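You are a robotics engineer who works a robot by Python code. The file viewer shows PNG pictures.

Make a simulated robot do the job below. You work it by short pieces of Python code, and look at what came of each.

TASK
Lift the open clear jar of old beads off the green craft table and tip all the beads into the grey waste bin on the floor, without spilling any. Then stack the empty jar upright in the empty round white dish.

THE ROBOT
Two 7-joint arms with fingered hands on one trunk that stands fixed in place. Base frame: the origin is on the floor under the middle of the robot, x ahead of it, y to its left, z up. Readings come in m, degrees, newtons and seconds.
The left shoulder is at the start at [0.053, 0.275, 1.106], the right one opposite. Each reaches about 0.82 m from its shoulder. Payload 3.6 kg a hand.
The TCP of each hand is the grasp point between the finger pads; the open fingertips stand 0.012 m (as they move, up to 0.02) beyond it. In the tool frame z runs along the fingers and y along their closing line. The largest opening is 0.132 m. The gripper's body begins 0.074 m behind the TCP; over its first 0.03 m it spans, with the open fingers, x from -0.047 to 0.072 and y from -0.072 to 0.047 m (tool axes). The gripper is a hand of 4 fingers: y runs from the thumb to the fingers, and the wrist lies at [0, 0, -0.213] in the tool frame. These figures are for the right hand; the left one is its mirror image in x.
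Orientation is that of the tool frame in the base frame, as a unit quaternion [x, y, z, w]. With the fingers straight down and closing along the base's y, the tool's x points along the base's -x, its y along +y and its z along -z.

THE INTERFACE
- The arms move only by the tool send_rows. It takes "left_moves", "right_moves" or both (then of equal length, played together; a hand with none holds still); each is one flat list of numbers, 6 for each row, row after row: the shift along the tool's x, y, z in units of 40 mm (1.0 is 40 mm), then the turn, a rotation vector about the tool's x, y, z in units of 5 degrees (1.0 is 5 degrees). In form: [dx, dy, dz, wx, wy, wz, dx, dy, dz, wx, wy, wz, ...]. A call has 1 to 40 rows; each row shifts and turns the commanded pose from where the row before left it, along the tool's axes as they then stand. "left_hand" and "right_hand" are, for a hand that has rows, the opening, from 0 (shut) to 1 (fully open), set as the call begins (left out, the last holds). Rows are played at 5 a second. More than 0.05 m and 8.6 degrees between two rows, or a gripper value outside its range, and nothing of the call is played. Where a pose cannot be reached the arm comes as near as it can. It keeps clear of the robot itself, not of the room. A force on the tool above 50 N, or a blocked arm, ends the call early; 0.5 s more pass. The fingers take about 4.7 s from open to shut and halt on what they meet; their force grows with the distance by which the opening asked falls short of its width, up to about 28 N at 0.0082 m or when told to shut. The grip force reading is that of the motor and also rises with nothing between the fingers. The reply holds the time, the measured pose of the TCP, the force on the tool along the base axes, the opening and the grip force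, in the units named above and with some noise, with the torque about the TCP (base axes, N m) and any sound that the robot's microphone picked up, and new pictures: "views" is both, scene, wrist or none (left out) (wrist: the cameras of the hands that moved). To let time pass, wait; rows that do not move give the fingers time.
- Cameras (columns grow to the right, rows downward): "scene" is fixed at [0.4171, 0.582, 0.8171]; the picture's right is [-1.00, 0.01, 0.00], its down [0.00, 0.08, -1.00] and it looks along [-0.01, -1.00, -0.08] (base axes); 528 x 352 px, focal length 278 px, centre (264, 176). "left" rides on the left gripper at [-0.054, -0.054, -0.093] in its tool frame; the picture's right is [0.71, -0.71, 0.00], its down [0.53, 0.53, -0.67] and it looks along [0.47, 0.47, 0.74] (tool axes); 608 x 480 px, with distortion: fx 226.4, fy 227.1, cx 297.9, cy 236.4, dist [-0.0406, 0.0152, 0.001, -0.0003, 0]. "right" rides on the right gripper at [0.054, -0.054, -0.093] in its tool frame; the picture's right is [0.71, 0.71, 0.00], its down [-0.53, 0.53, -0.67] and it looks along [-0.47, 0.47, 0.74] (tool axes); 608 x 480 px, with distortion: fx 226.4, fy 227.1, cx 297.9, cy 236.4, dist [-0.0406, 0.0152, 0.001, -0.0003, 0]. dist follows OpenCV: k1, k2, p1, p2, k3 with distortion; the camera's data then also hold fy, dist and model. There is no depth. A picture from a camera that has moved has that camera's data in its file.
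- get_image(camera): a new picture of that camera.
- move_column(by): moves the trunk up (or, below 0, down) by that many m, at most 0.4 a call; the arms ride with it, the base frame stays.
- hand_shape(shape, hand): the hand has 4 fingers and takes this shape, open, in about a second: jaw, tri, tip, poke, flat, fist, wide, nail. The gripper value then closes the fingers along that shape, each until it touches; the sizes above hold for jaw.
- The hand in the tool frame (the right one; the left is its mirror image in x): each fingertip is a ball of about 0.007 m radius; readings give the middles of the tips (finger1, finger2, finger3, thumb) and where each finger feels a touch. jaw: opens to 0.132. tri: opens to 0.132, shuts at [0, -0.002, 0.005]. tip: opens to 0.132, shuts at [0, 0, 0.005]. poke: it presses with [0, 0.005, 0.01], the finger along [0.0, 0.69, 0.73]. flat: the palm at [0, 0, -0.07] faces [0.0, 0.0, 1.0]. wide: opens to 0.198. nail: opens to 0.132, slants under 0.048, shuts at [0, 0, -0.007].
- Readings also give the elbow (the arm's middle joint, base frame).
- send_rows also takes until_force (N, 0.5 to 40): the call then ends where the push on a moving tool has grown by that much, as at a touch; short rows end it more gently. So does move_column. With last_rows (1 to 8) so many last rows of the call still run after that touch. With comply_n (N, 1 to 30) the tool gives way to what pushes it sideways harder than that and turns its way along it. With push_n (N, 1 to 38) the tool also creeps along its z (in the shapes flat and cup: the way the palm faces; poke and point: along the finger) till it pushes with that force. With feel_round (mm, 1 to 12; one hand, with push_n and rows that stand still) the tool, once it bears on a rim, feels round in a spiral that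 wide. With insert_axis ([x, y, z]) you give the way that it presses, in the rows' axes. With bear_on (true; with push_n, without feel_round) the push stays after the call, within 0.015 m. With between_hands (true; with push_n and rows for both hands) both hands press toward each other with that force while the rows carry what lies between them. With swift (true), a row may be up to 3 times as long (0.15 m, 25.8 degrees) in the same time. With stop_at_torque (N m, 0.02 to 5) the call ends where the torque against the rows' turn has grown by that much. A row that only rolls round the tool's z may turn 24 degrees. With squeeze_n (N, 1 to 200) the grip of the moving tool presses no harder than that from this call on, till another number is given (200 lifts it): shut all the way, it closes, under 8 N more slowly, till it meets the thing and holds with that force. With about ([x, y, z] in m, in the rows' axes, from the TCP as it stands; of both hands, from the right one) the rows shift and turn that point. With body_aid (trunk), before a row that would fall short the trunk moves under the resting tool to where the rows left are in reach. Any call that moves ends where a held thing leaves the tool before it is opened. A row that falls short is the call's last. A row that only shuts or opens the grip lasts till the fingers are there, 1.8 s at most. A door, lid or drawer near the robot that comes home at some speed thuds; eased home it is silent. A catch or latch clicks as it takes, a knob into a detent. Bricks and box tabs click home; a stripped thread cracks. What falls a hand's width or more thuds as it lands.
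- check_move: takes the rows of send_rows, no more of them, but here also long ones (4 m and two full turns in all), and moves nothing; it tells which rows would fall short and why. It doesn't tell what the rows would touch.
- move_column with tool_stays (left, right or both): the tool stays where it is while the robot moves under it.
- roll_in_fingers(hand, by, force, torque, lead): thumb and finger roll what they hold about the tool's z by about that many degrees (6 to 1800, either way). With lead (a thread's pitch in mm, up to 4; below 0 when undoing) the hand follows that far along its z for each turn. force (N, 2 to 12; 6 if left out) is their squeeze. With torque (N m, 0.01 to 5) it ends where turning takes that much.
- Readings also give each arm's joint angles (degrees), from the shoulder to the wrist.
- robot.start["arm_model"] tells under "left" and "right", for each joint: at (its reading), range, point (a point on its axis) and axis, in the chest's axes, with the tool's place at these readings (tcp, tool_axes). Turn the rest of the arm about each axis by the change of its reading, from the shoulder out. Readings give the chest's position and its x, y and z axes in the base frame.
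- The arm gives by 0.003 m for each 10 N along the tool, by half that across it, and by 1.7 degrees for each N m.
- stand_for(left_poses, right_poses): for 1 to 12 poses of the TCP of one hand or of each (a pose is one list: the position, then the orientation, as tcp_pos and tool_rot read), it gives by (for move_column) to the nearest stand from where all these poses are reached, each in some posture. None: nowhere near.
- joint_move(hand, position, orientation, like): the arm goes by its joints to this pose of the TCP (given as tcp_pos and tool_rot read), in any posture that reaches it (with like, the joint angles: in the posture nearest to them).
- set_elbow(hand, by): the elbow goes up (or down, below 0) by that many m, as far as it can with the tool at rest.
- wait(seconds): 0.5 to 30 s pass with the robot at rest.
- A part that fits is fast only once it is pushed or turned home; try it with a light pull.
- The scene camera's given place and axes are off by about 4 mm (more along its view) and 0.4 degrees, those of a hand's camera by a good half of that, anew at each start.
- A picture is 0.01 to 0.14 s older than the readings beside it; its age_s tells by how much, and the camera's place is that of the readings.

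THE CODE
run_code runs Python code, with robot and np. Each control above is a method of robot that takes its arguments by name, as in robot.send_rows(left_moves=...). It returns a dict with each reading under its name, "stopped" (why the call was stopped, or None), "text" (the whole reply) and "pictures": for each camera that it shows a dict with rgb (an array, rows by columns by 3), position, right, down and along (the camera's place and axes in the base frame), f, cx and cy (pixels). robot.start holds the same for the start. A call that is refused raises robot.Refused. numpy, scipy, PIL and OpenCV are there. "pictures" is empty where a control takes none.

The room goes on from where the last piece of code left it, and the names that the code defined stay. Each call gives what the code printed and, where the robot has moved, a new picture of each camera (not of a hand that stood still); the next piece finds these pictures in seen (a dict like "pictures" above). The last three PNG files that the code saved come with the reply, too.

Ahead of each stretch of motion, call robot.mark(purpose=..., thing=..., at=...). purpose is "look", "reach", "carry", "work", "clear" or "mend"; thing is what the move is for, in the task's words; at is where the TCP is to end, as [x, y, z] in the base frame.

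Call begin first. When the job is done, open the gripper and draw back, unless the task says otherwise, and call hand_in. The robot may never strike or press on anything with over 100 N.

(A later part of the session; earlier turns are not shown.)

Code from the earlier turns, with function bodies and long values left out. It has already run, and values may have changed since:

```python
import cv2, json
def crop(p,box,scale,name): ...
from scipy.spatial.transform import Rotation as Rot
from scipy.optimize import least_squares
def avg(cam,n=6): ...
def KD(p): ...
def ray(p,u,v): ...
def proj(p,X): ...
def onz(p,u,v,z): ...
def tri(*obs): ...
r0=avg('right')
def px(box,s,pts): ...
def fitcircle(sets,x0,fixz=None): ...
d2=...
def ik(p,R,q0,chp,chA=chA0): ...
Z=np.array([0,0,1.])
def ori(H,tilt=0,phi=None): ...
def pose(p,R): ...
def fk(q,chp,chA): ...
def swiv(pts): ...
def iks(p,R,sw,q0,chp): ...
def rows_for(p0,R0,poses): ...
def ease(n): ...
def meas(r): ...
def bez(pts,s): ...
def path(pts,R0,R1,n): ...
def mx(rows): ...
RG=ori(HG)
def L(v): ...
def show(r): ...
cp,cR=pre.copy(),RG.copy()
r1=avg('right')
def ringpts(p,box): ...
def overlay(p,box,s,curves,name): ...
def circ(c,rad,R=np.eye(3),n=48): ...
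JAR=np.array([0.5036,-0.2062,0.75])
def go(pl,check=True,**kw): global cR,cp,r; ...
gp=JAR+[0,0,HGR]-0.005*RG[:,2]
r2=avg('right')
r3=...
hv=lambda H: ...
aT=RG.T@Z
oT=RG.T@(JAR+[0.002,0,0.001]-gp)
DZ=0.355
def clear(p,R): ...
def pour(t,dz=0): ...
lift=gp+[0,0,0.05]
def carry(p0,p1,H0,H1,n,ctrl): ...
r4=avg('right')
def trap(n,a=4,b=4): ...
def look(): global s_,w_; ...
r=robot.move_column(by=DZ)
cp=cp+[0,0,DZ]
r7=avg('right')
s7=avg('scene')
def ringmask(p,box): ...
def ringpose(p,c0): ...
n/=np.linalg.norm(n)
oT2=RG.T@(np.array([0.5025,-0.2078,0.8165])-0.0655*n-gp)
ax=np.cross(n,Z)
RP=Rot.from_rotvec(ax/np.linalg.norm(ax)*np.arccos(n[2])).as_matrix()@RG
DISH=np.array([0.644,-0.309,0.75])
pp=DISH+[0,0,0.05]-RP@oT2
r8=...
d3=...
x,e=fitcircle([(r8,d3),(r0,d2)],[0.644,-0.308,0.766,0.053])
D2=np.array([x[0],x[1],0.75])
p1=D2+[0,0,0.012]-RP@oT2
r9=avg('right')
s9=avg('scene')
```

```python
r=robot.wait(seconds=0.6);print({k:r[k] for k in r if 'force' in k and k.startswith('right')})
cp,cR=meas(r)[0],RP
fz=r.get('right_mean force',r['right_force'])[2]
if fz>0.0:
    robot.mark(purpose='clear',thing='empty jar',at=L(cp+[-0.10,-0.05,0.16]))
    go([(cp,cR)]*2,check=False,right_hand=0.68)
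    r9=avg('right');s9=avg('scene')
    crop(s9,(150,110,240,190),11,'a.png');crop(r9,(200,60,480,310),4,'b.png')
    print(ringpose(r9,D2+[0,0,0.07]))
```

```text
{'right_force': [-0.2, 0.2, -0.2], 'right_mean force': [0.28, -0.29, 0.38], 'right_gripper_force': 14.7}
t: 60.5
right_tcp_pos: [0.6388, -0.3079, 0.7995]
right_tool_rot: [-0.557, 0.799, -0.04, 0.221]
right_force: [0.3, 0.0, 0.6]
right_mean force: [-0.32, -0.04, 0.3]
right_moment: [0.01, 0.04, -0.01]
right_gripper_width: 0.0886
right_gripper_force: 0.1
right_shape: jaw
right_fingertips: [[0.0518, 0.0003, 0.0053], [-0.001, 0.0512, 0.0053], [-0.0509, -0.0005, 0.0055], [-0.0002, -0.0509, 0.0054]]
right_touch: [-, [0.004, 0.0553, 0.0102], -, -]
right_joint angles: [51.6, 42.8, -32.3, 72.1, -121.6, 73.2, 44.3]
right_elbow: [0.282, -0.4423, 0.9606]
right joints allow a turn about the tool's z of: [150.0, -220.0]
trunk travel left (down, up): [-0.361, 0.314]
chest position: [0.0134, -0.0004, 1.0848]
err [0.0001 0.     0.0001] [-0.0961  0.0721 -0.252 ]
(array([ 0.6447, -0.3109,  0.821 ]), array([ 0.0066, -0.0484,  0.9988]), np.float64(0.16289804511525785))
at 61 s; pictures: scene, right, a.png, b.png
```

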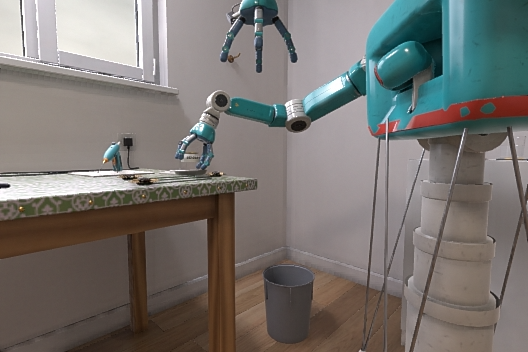

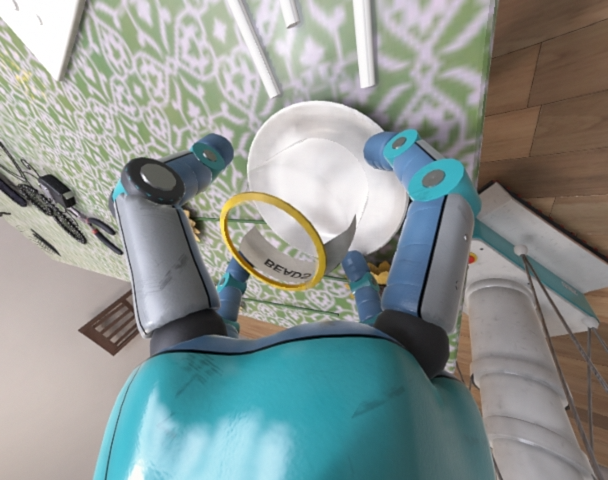

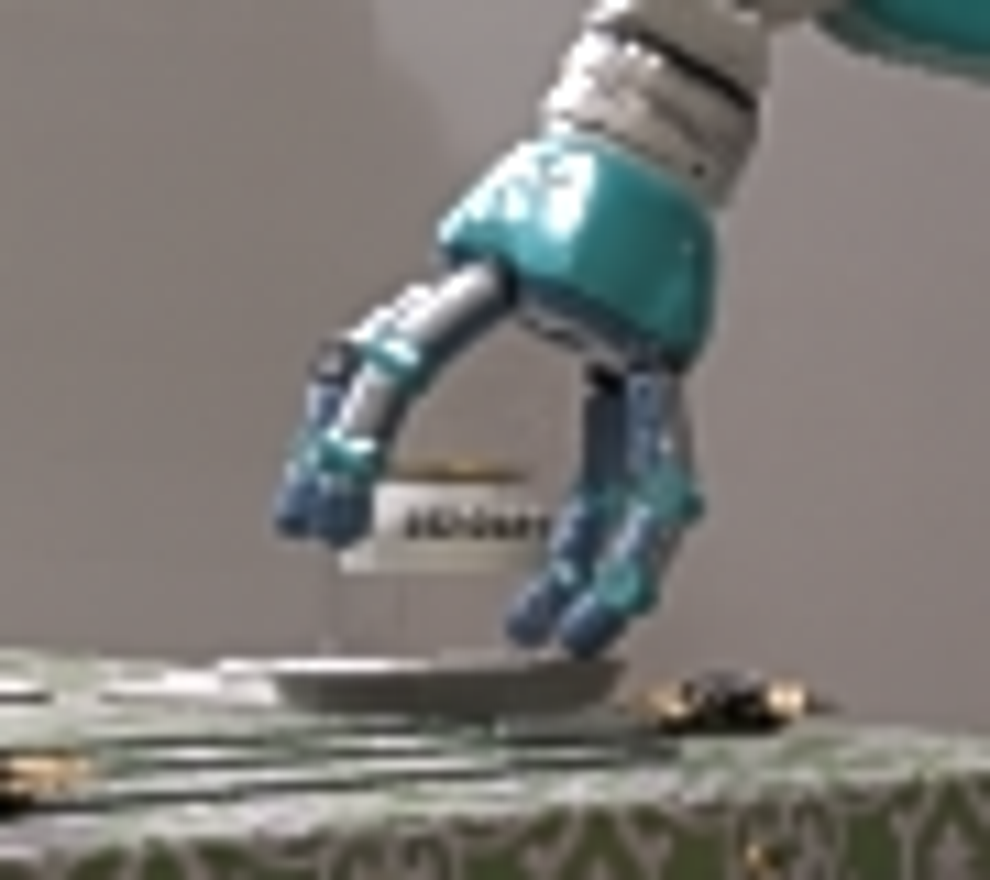

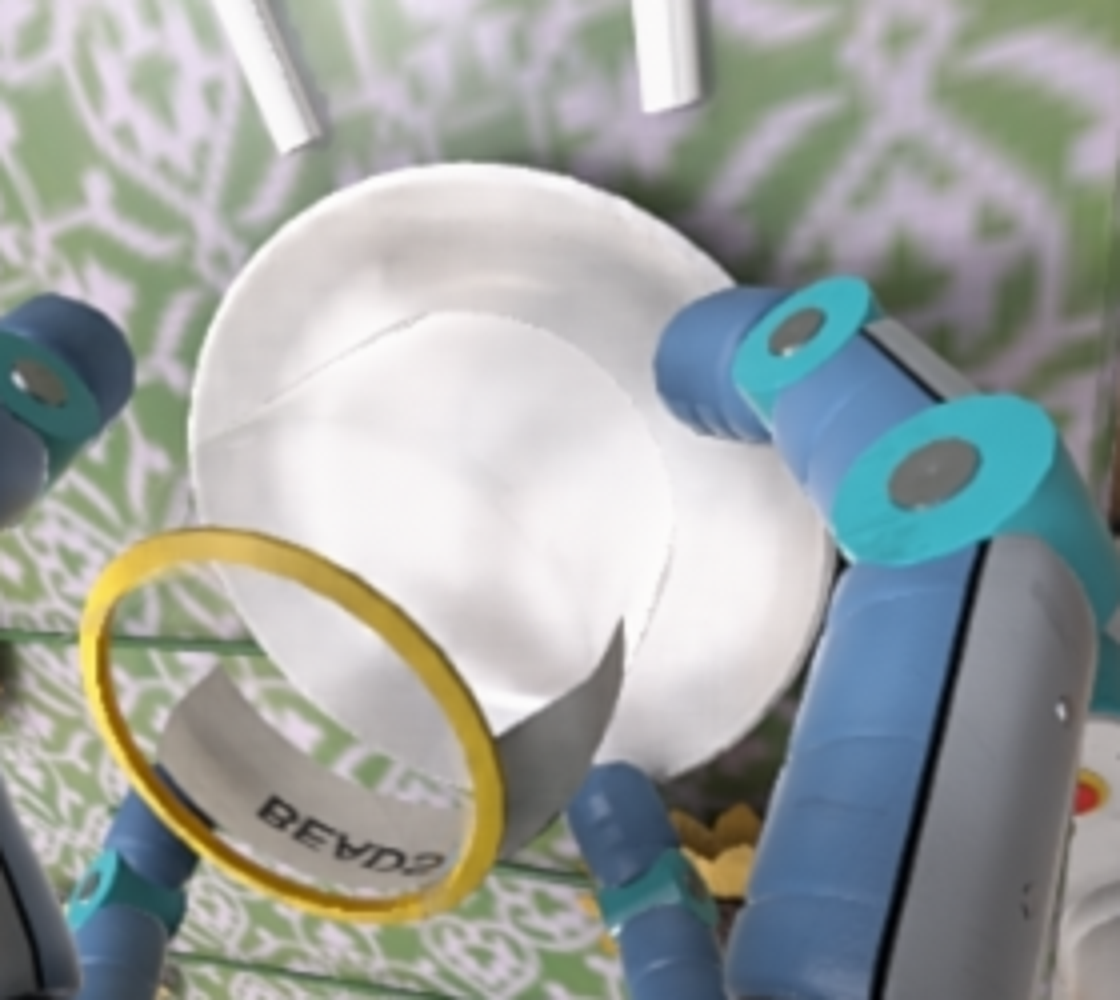

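```python
print('touch at',cp+cR@np.array([0.004,0.0553,0.0102])-D2)
robot.mark(purpose='clear',thing='empty jar',at=L(cp+[0,0,0.09]))
go(path([cp,cp+[0.001,-0.001,0.09]],cR,cR,7))
r10=avg('right');s10=avg('scene',16)
crop(s10,(160,135,220,185),16,'a.png')
def ringmask2(p,box):
    return ringmask(p,box)
uv=proj(r10,circ(D2+[0,0,0.071],0.034));box=tuple(int(v) for v in(*uv.min(0),*uv.max(0)))
def rp(sets,c0):
    def res(x):
        C=circ(x[:3],0.0254,Rot.from_rotvec([x[3],x[4],0]).as_matrix(),2000)
        return np.concatenate([np.linalg.norm(proj(p,C)[None]-np.array(pts)[:,None],axis=2).min(1) for p,pts in sets])
    s=least_squares(res,np.r_[c0,0.01,0.01],x_scale=[.001]*3+[.02]*2,loss='soft_l1',f_scale=0.3);return s.x[:3],Rot.from_rotvec([s.x[3],s.x[4],0]).apply(Z),s.fun.mean()
print(rp([(r10,ringmask(r10,box)),(r9,ringmask(r9,(212,185,335,300)))],D2+[0,0,0.07]))
print(rp([(r9,ringmask(r9,(212,185,335,300)))],D2+[0,0,0.07]))
print('at start',rp([(r1,ringmask(r1,(304,136,382,212))),(r2,ringmask(r2,(212,192,330,300)))],JAR+[0,0,0.066]))
overlay(r10,(260,70,450,240),5.5,[circ(D2+[0,0,0.016],0.0525),circ(D2+[0,0,0.005],0.0315)],'b.png')
```

```text
touch at [-0.0491  0.0197  0.0218]
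(np.float64(0.019156883559908734), np.float64(3.0558331088548178e-15)) every row is in reach
right fingertips at the last pose, as now bent (base frame): [[0.628, -0.356, 0.867], [0.598, -0.29, 0.867], [0.656, -0.263, 0.899], [0.687, -0.328, 0.899]]
t: 62.3
right_tcp_pos: [0.6401, -0.31, 0.8872]
right_tool_rot: [-0.557, 0.799, -0.04, 0.221]
right_force: [1.0, 0.2, -0.3]
right_moment: [-0.02, 0.0, -0.01]
right_gripper_width: 0.0894
right_gripper_force: 0.1
right_shape: jaw
right_fingertips: [[0.0518, 0.0003, 0.0053], [-0.0009, 0.0528, 0.0055], [-0.0509, -0.0005, 0.0055], [-0.0002, -0.0509, 0.0054]]
right_joint angles: [58.6, 46.7, -30.4, 75.4, -117.3, 82.4, 46.9]
right_elbow: [0.295, -0.4496, 1.0027]
right joints allow a turn about the tool's z of: [150.0, -220.0]
trunk travel left (down, up): [-0.361, 0.314]
chest position: [0.0134, -0.0004, 1.0848]
err [ 0.0004 -0.0011 -0.0022] [-0.0961  0.0721 -0.252 ]
(array([ 0.6446, -0.3068,  0.8181]), array([-0.0078, -0.0992,  0.995 ]), np.float64(1.12361647063989))
(array([ 0.6447, -0.3109,  0.821 ]), array([ 0.0066, -0.048 ,  0.9988]), np.float64(0.16172834058014623))
at start (array([ 0.5042, -0.2051,  0.8153]), array([-0.0067, -0.0142,  0.9999]), np.float64(0.4377892907689269))
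at 62 s; pictures: scene, right, a.png, b.png
```

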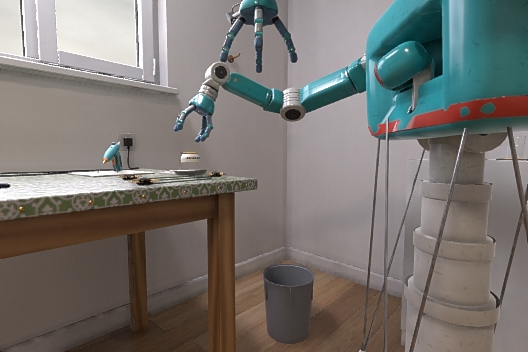

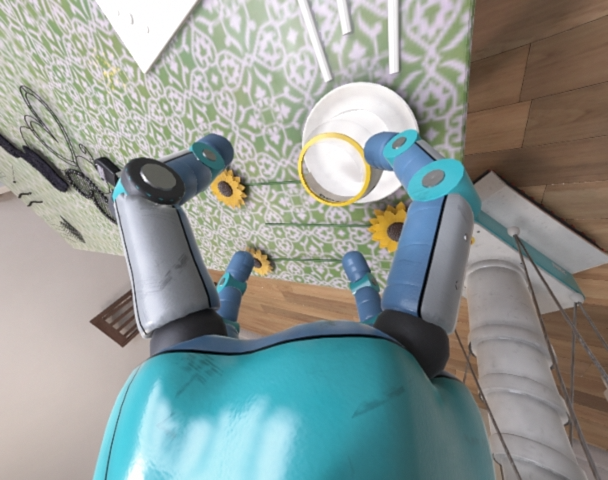

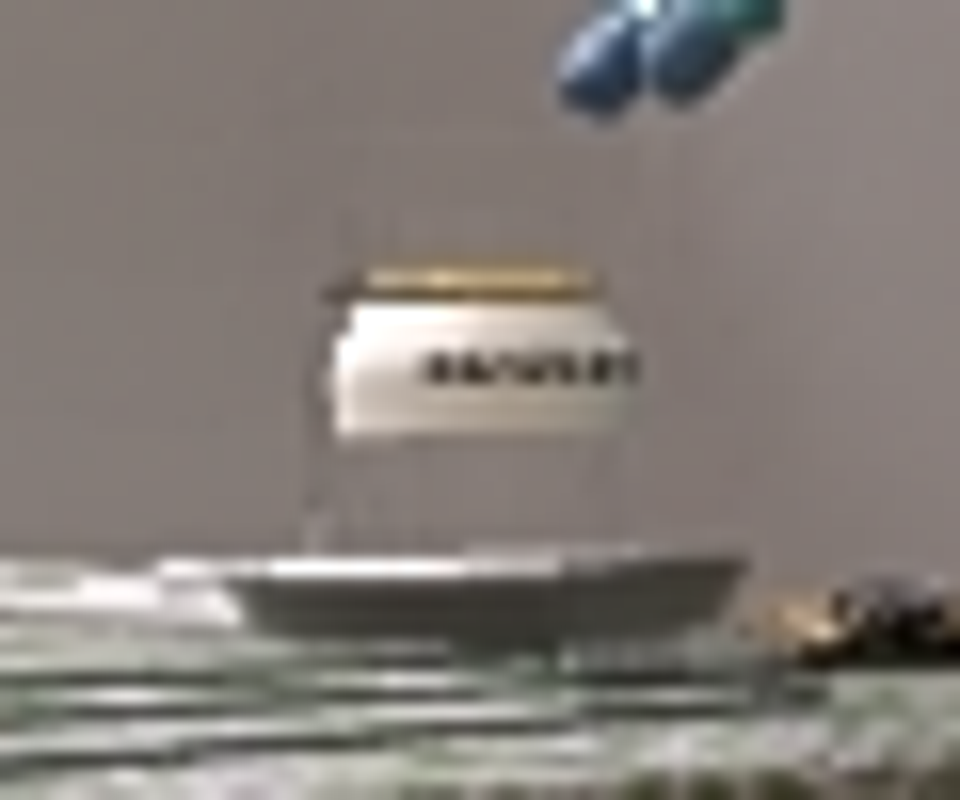

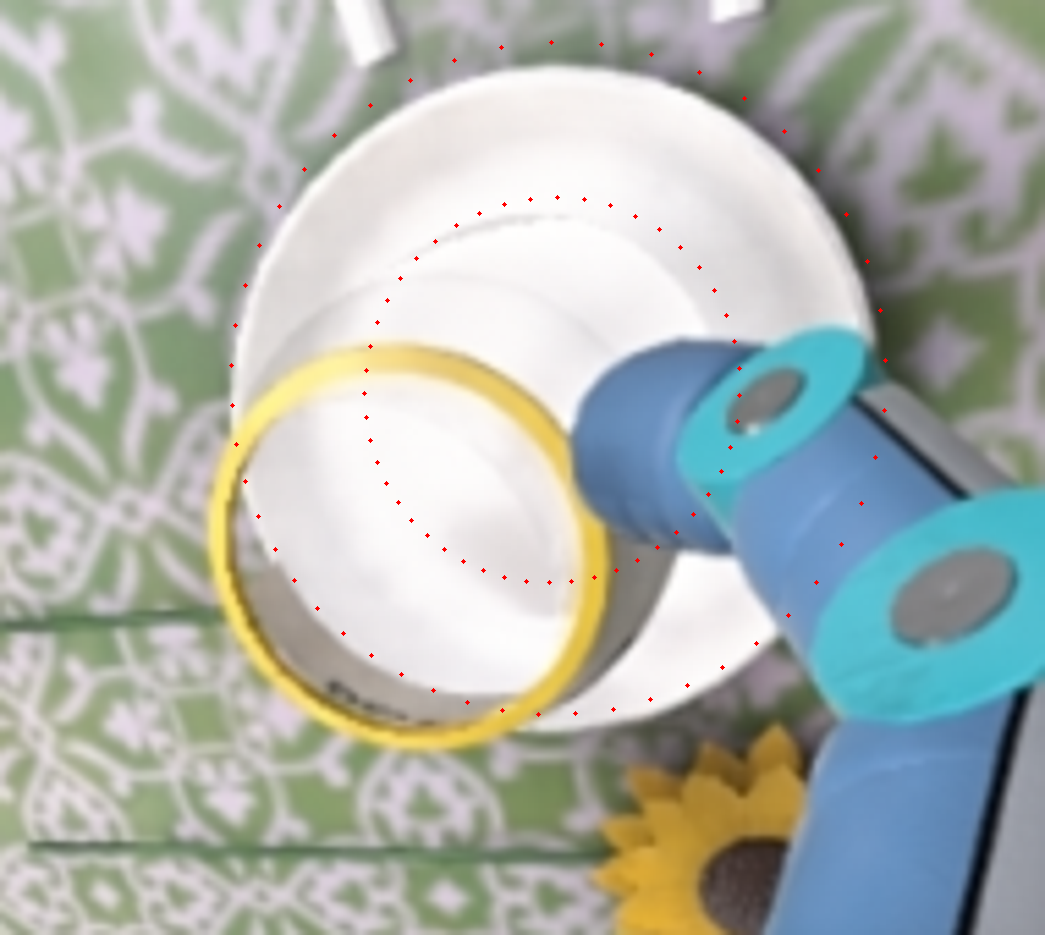

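```python
r=robot.wait(seconds=0.5);print(meas(r)[0])
r11=avg('right',10);s11=avg('scene',16)
print(r10['position'],r11['position'],r10['along'],r11['along'])
uv=proj(r11,circ(D2+[0,0,0.071],0.034));box=tuple(int(v) for v in(*uv.min(0),*uv.max(0)));print(box)
print('now',rp([(r11,ringmask(r11,(294,128,374,208)))],D2+[0,0,0.07]))
print('start, like view',rp([(r1,ringmask(r1,(304,136,382,212)))],JAR+[0,0,0.066]))
overlay(r11,(260,70,450,260),5,[circ(D2+[0,0,0.016],0.0525),circ(D2+[0,0,0.005],0.0315),np.array([[0.5545,-0.2621,0.7577]])],'b.png')
crop(s11,(160,135,220,185),16,'a.png')
```

```text
[ 0.6402 -0.3099  0.8873]
[ 0.6351 -0.3946  0.97  ] [ 0.6352 -0.3946  0.97  ] [ 0.0138  0.7429 -0.6692] [ 0.0136  0.7429 -0.6692]
(292, 122, 383, 212)
now (array([ 0.6441, -0.31  ,  0.8248]), array([ 0.0264, -0.011 ,  0.9996]), np.float64(0.17737234611663863))
start, like view (array([ 0.5038, -0.2059,  0.8171]), array([-0.0154,  0.0126,  0.9998]), np.float64(0.4695516618615372))
at 63 s; pictures: scene, b.png, a.png
```

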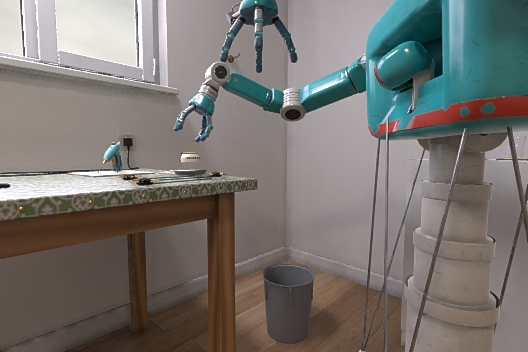

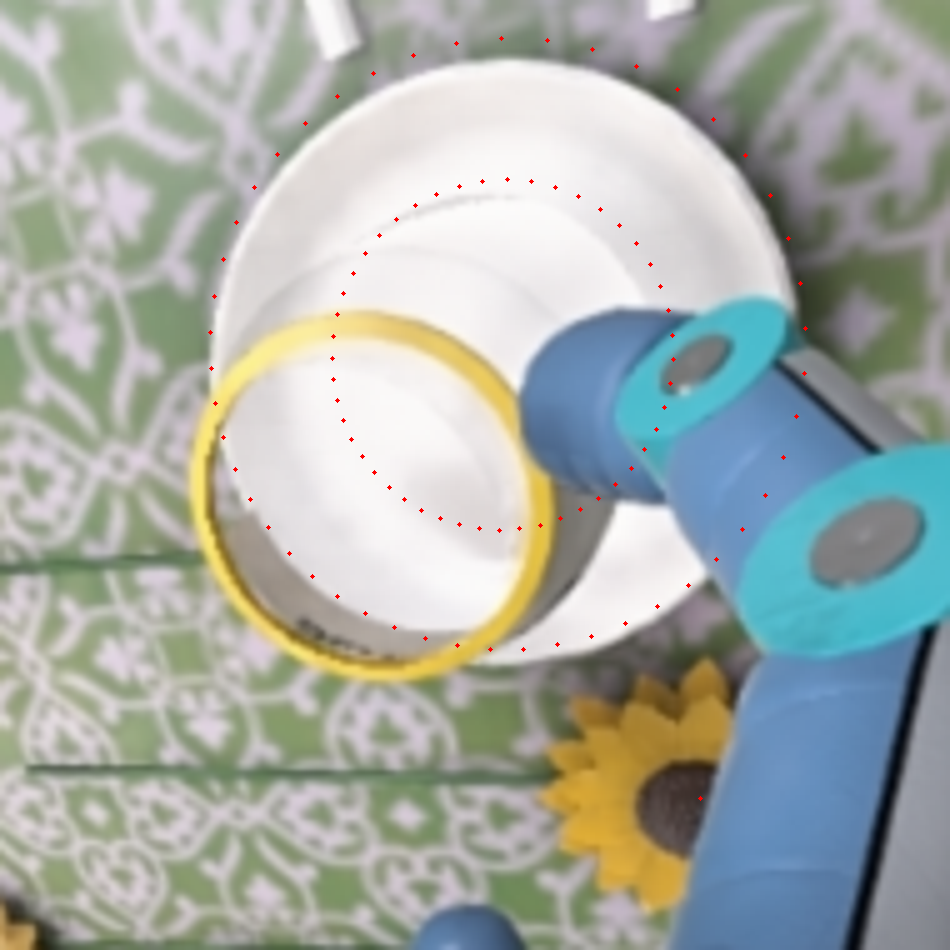

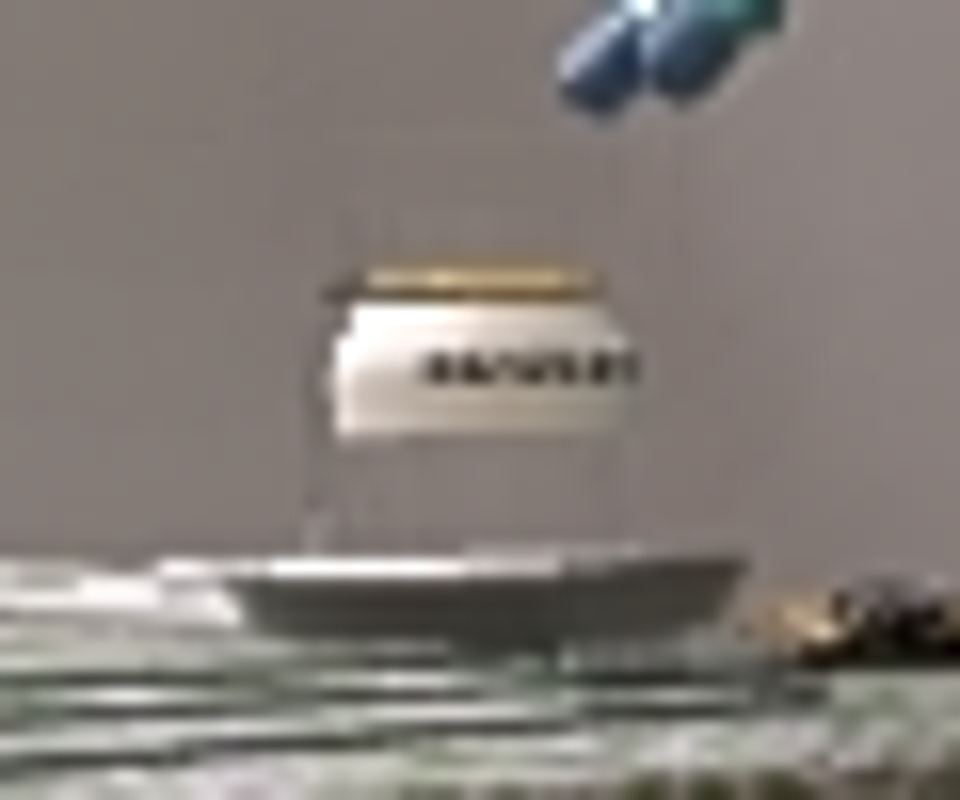

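```python
pe=np.array([0.52,-0.37,0.98])
robot.mark(purpose='clear',thing='empty jar',at=L(pe))
go(path([cp,cp+[-0.01,-0.005,0.06],pe],cR,cR,9),right_hand=1.0)
s12=avg('scene');r12=avg('right')
crop(s12,(80,120,280,220),6,'a.png');crop(r12,(100,0,500,300),3,'b.png')
```

```text
(np.float64(0.029805809937874843), np.float64(0.0)) every row is in reach
right fingertips at the last pose, as now bent (base frame): [[0.508, -0.417, 0.957], [0.477, -0.351, 0.957], [0.537, -0.324, 0.989], [0.567, -0.389, 0.989]]
t: 65.0
right_tcp_pos: [0.5209, -0.3708, 0.9782]
right_tool_rot: [-0.559, 0.798, -0.041, 0.221]
right_force: [-0.2, -0.5, -1.0]
right_moment: [0.01, 0.01, 0.02]
right_gripper_width: 0.1323
right_gripper_force: 0.0
right_shape: jaw
right_fingertips: [[0.0719, -0.0002, 0.0037], [-0.0003, 0.073, 0.0047], [-0.0725, -0.0001, 0.0054], [0.0005, -0.0722, 0.005]]
right_joint angles: [47.2, 66.7, -15.0, 103.6, -102.7, 93.9, 55.5]
right_elbow: [0.2137, -0.5369, 1.0333]
right joints allow a turn about the tool's z of: [120.0, -230.0]
trunk travel left (down, up): [-0.361, 0.314]
chest position: [0.0124, 0.0004, 1.0843]
err [ 0.0009 -0.0008 -0.0018] [-0.2429 -0.0085 -0.0305]
at 65 s; pictures: scene, right, a.png, b.png
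```

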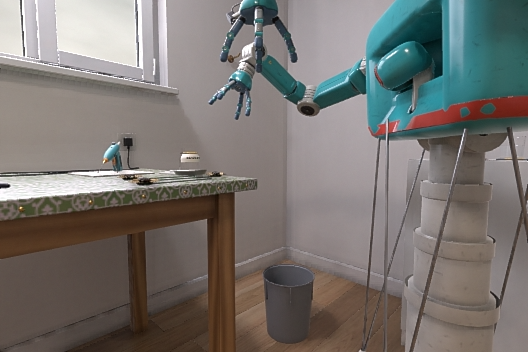

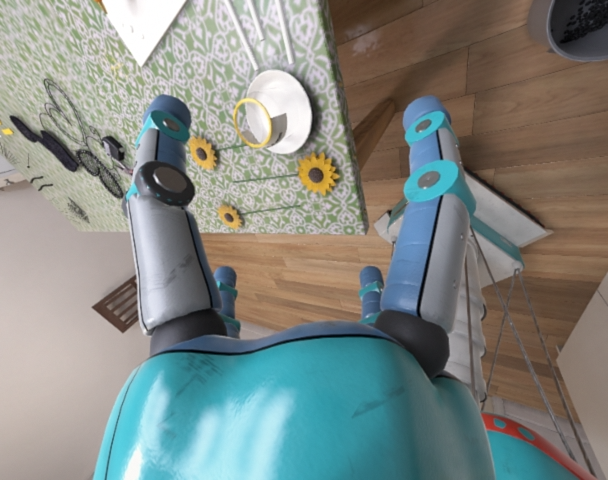

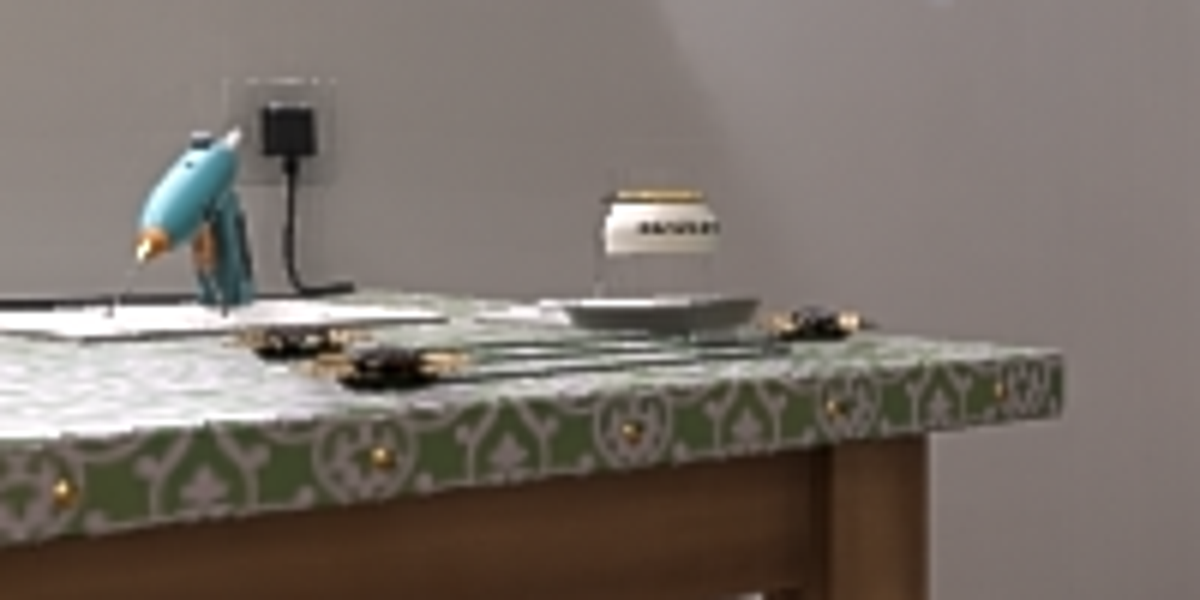

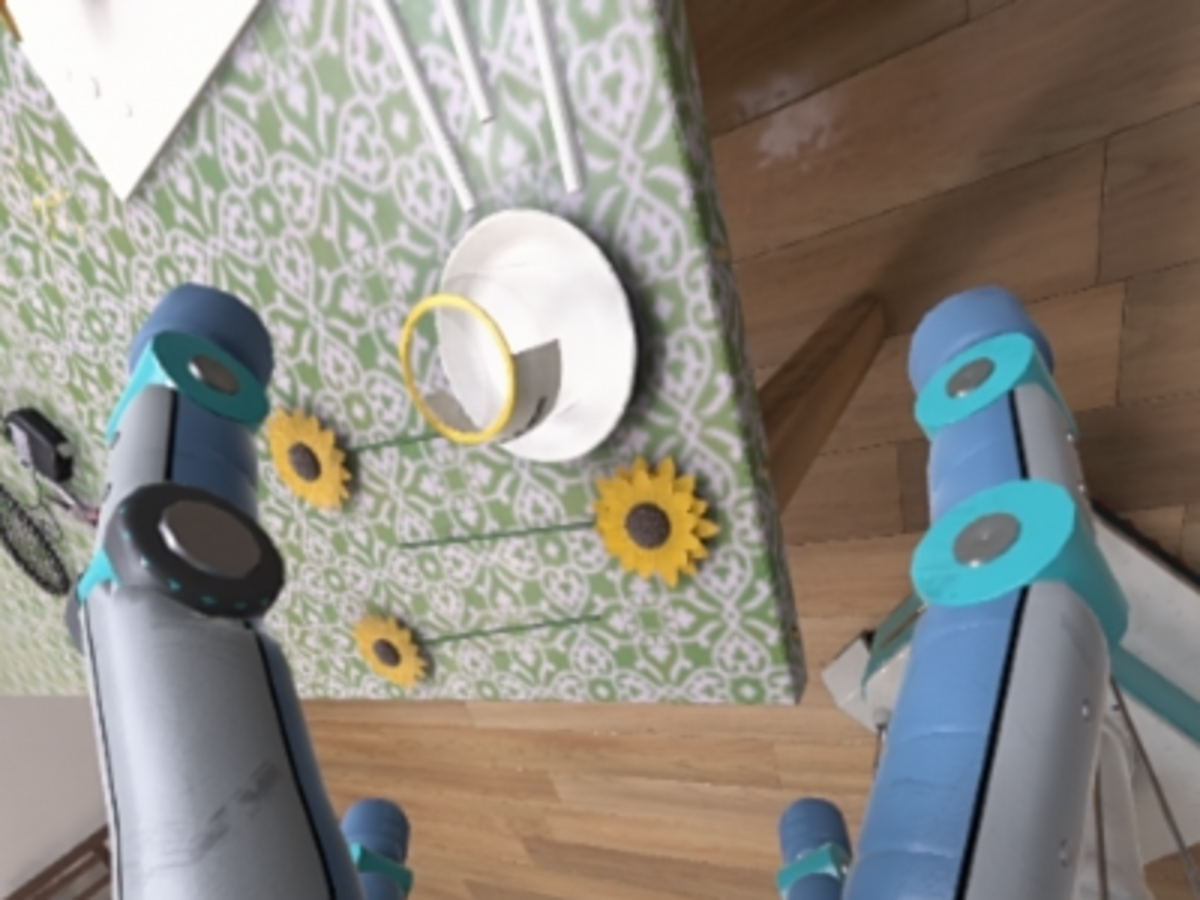

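Request:
hand_in()

```text
Handed in.
```

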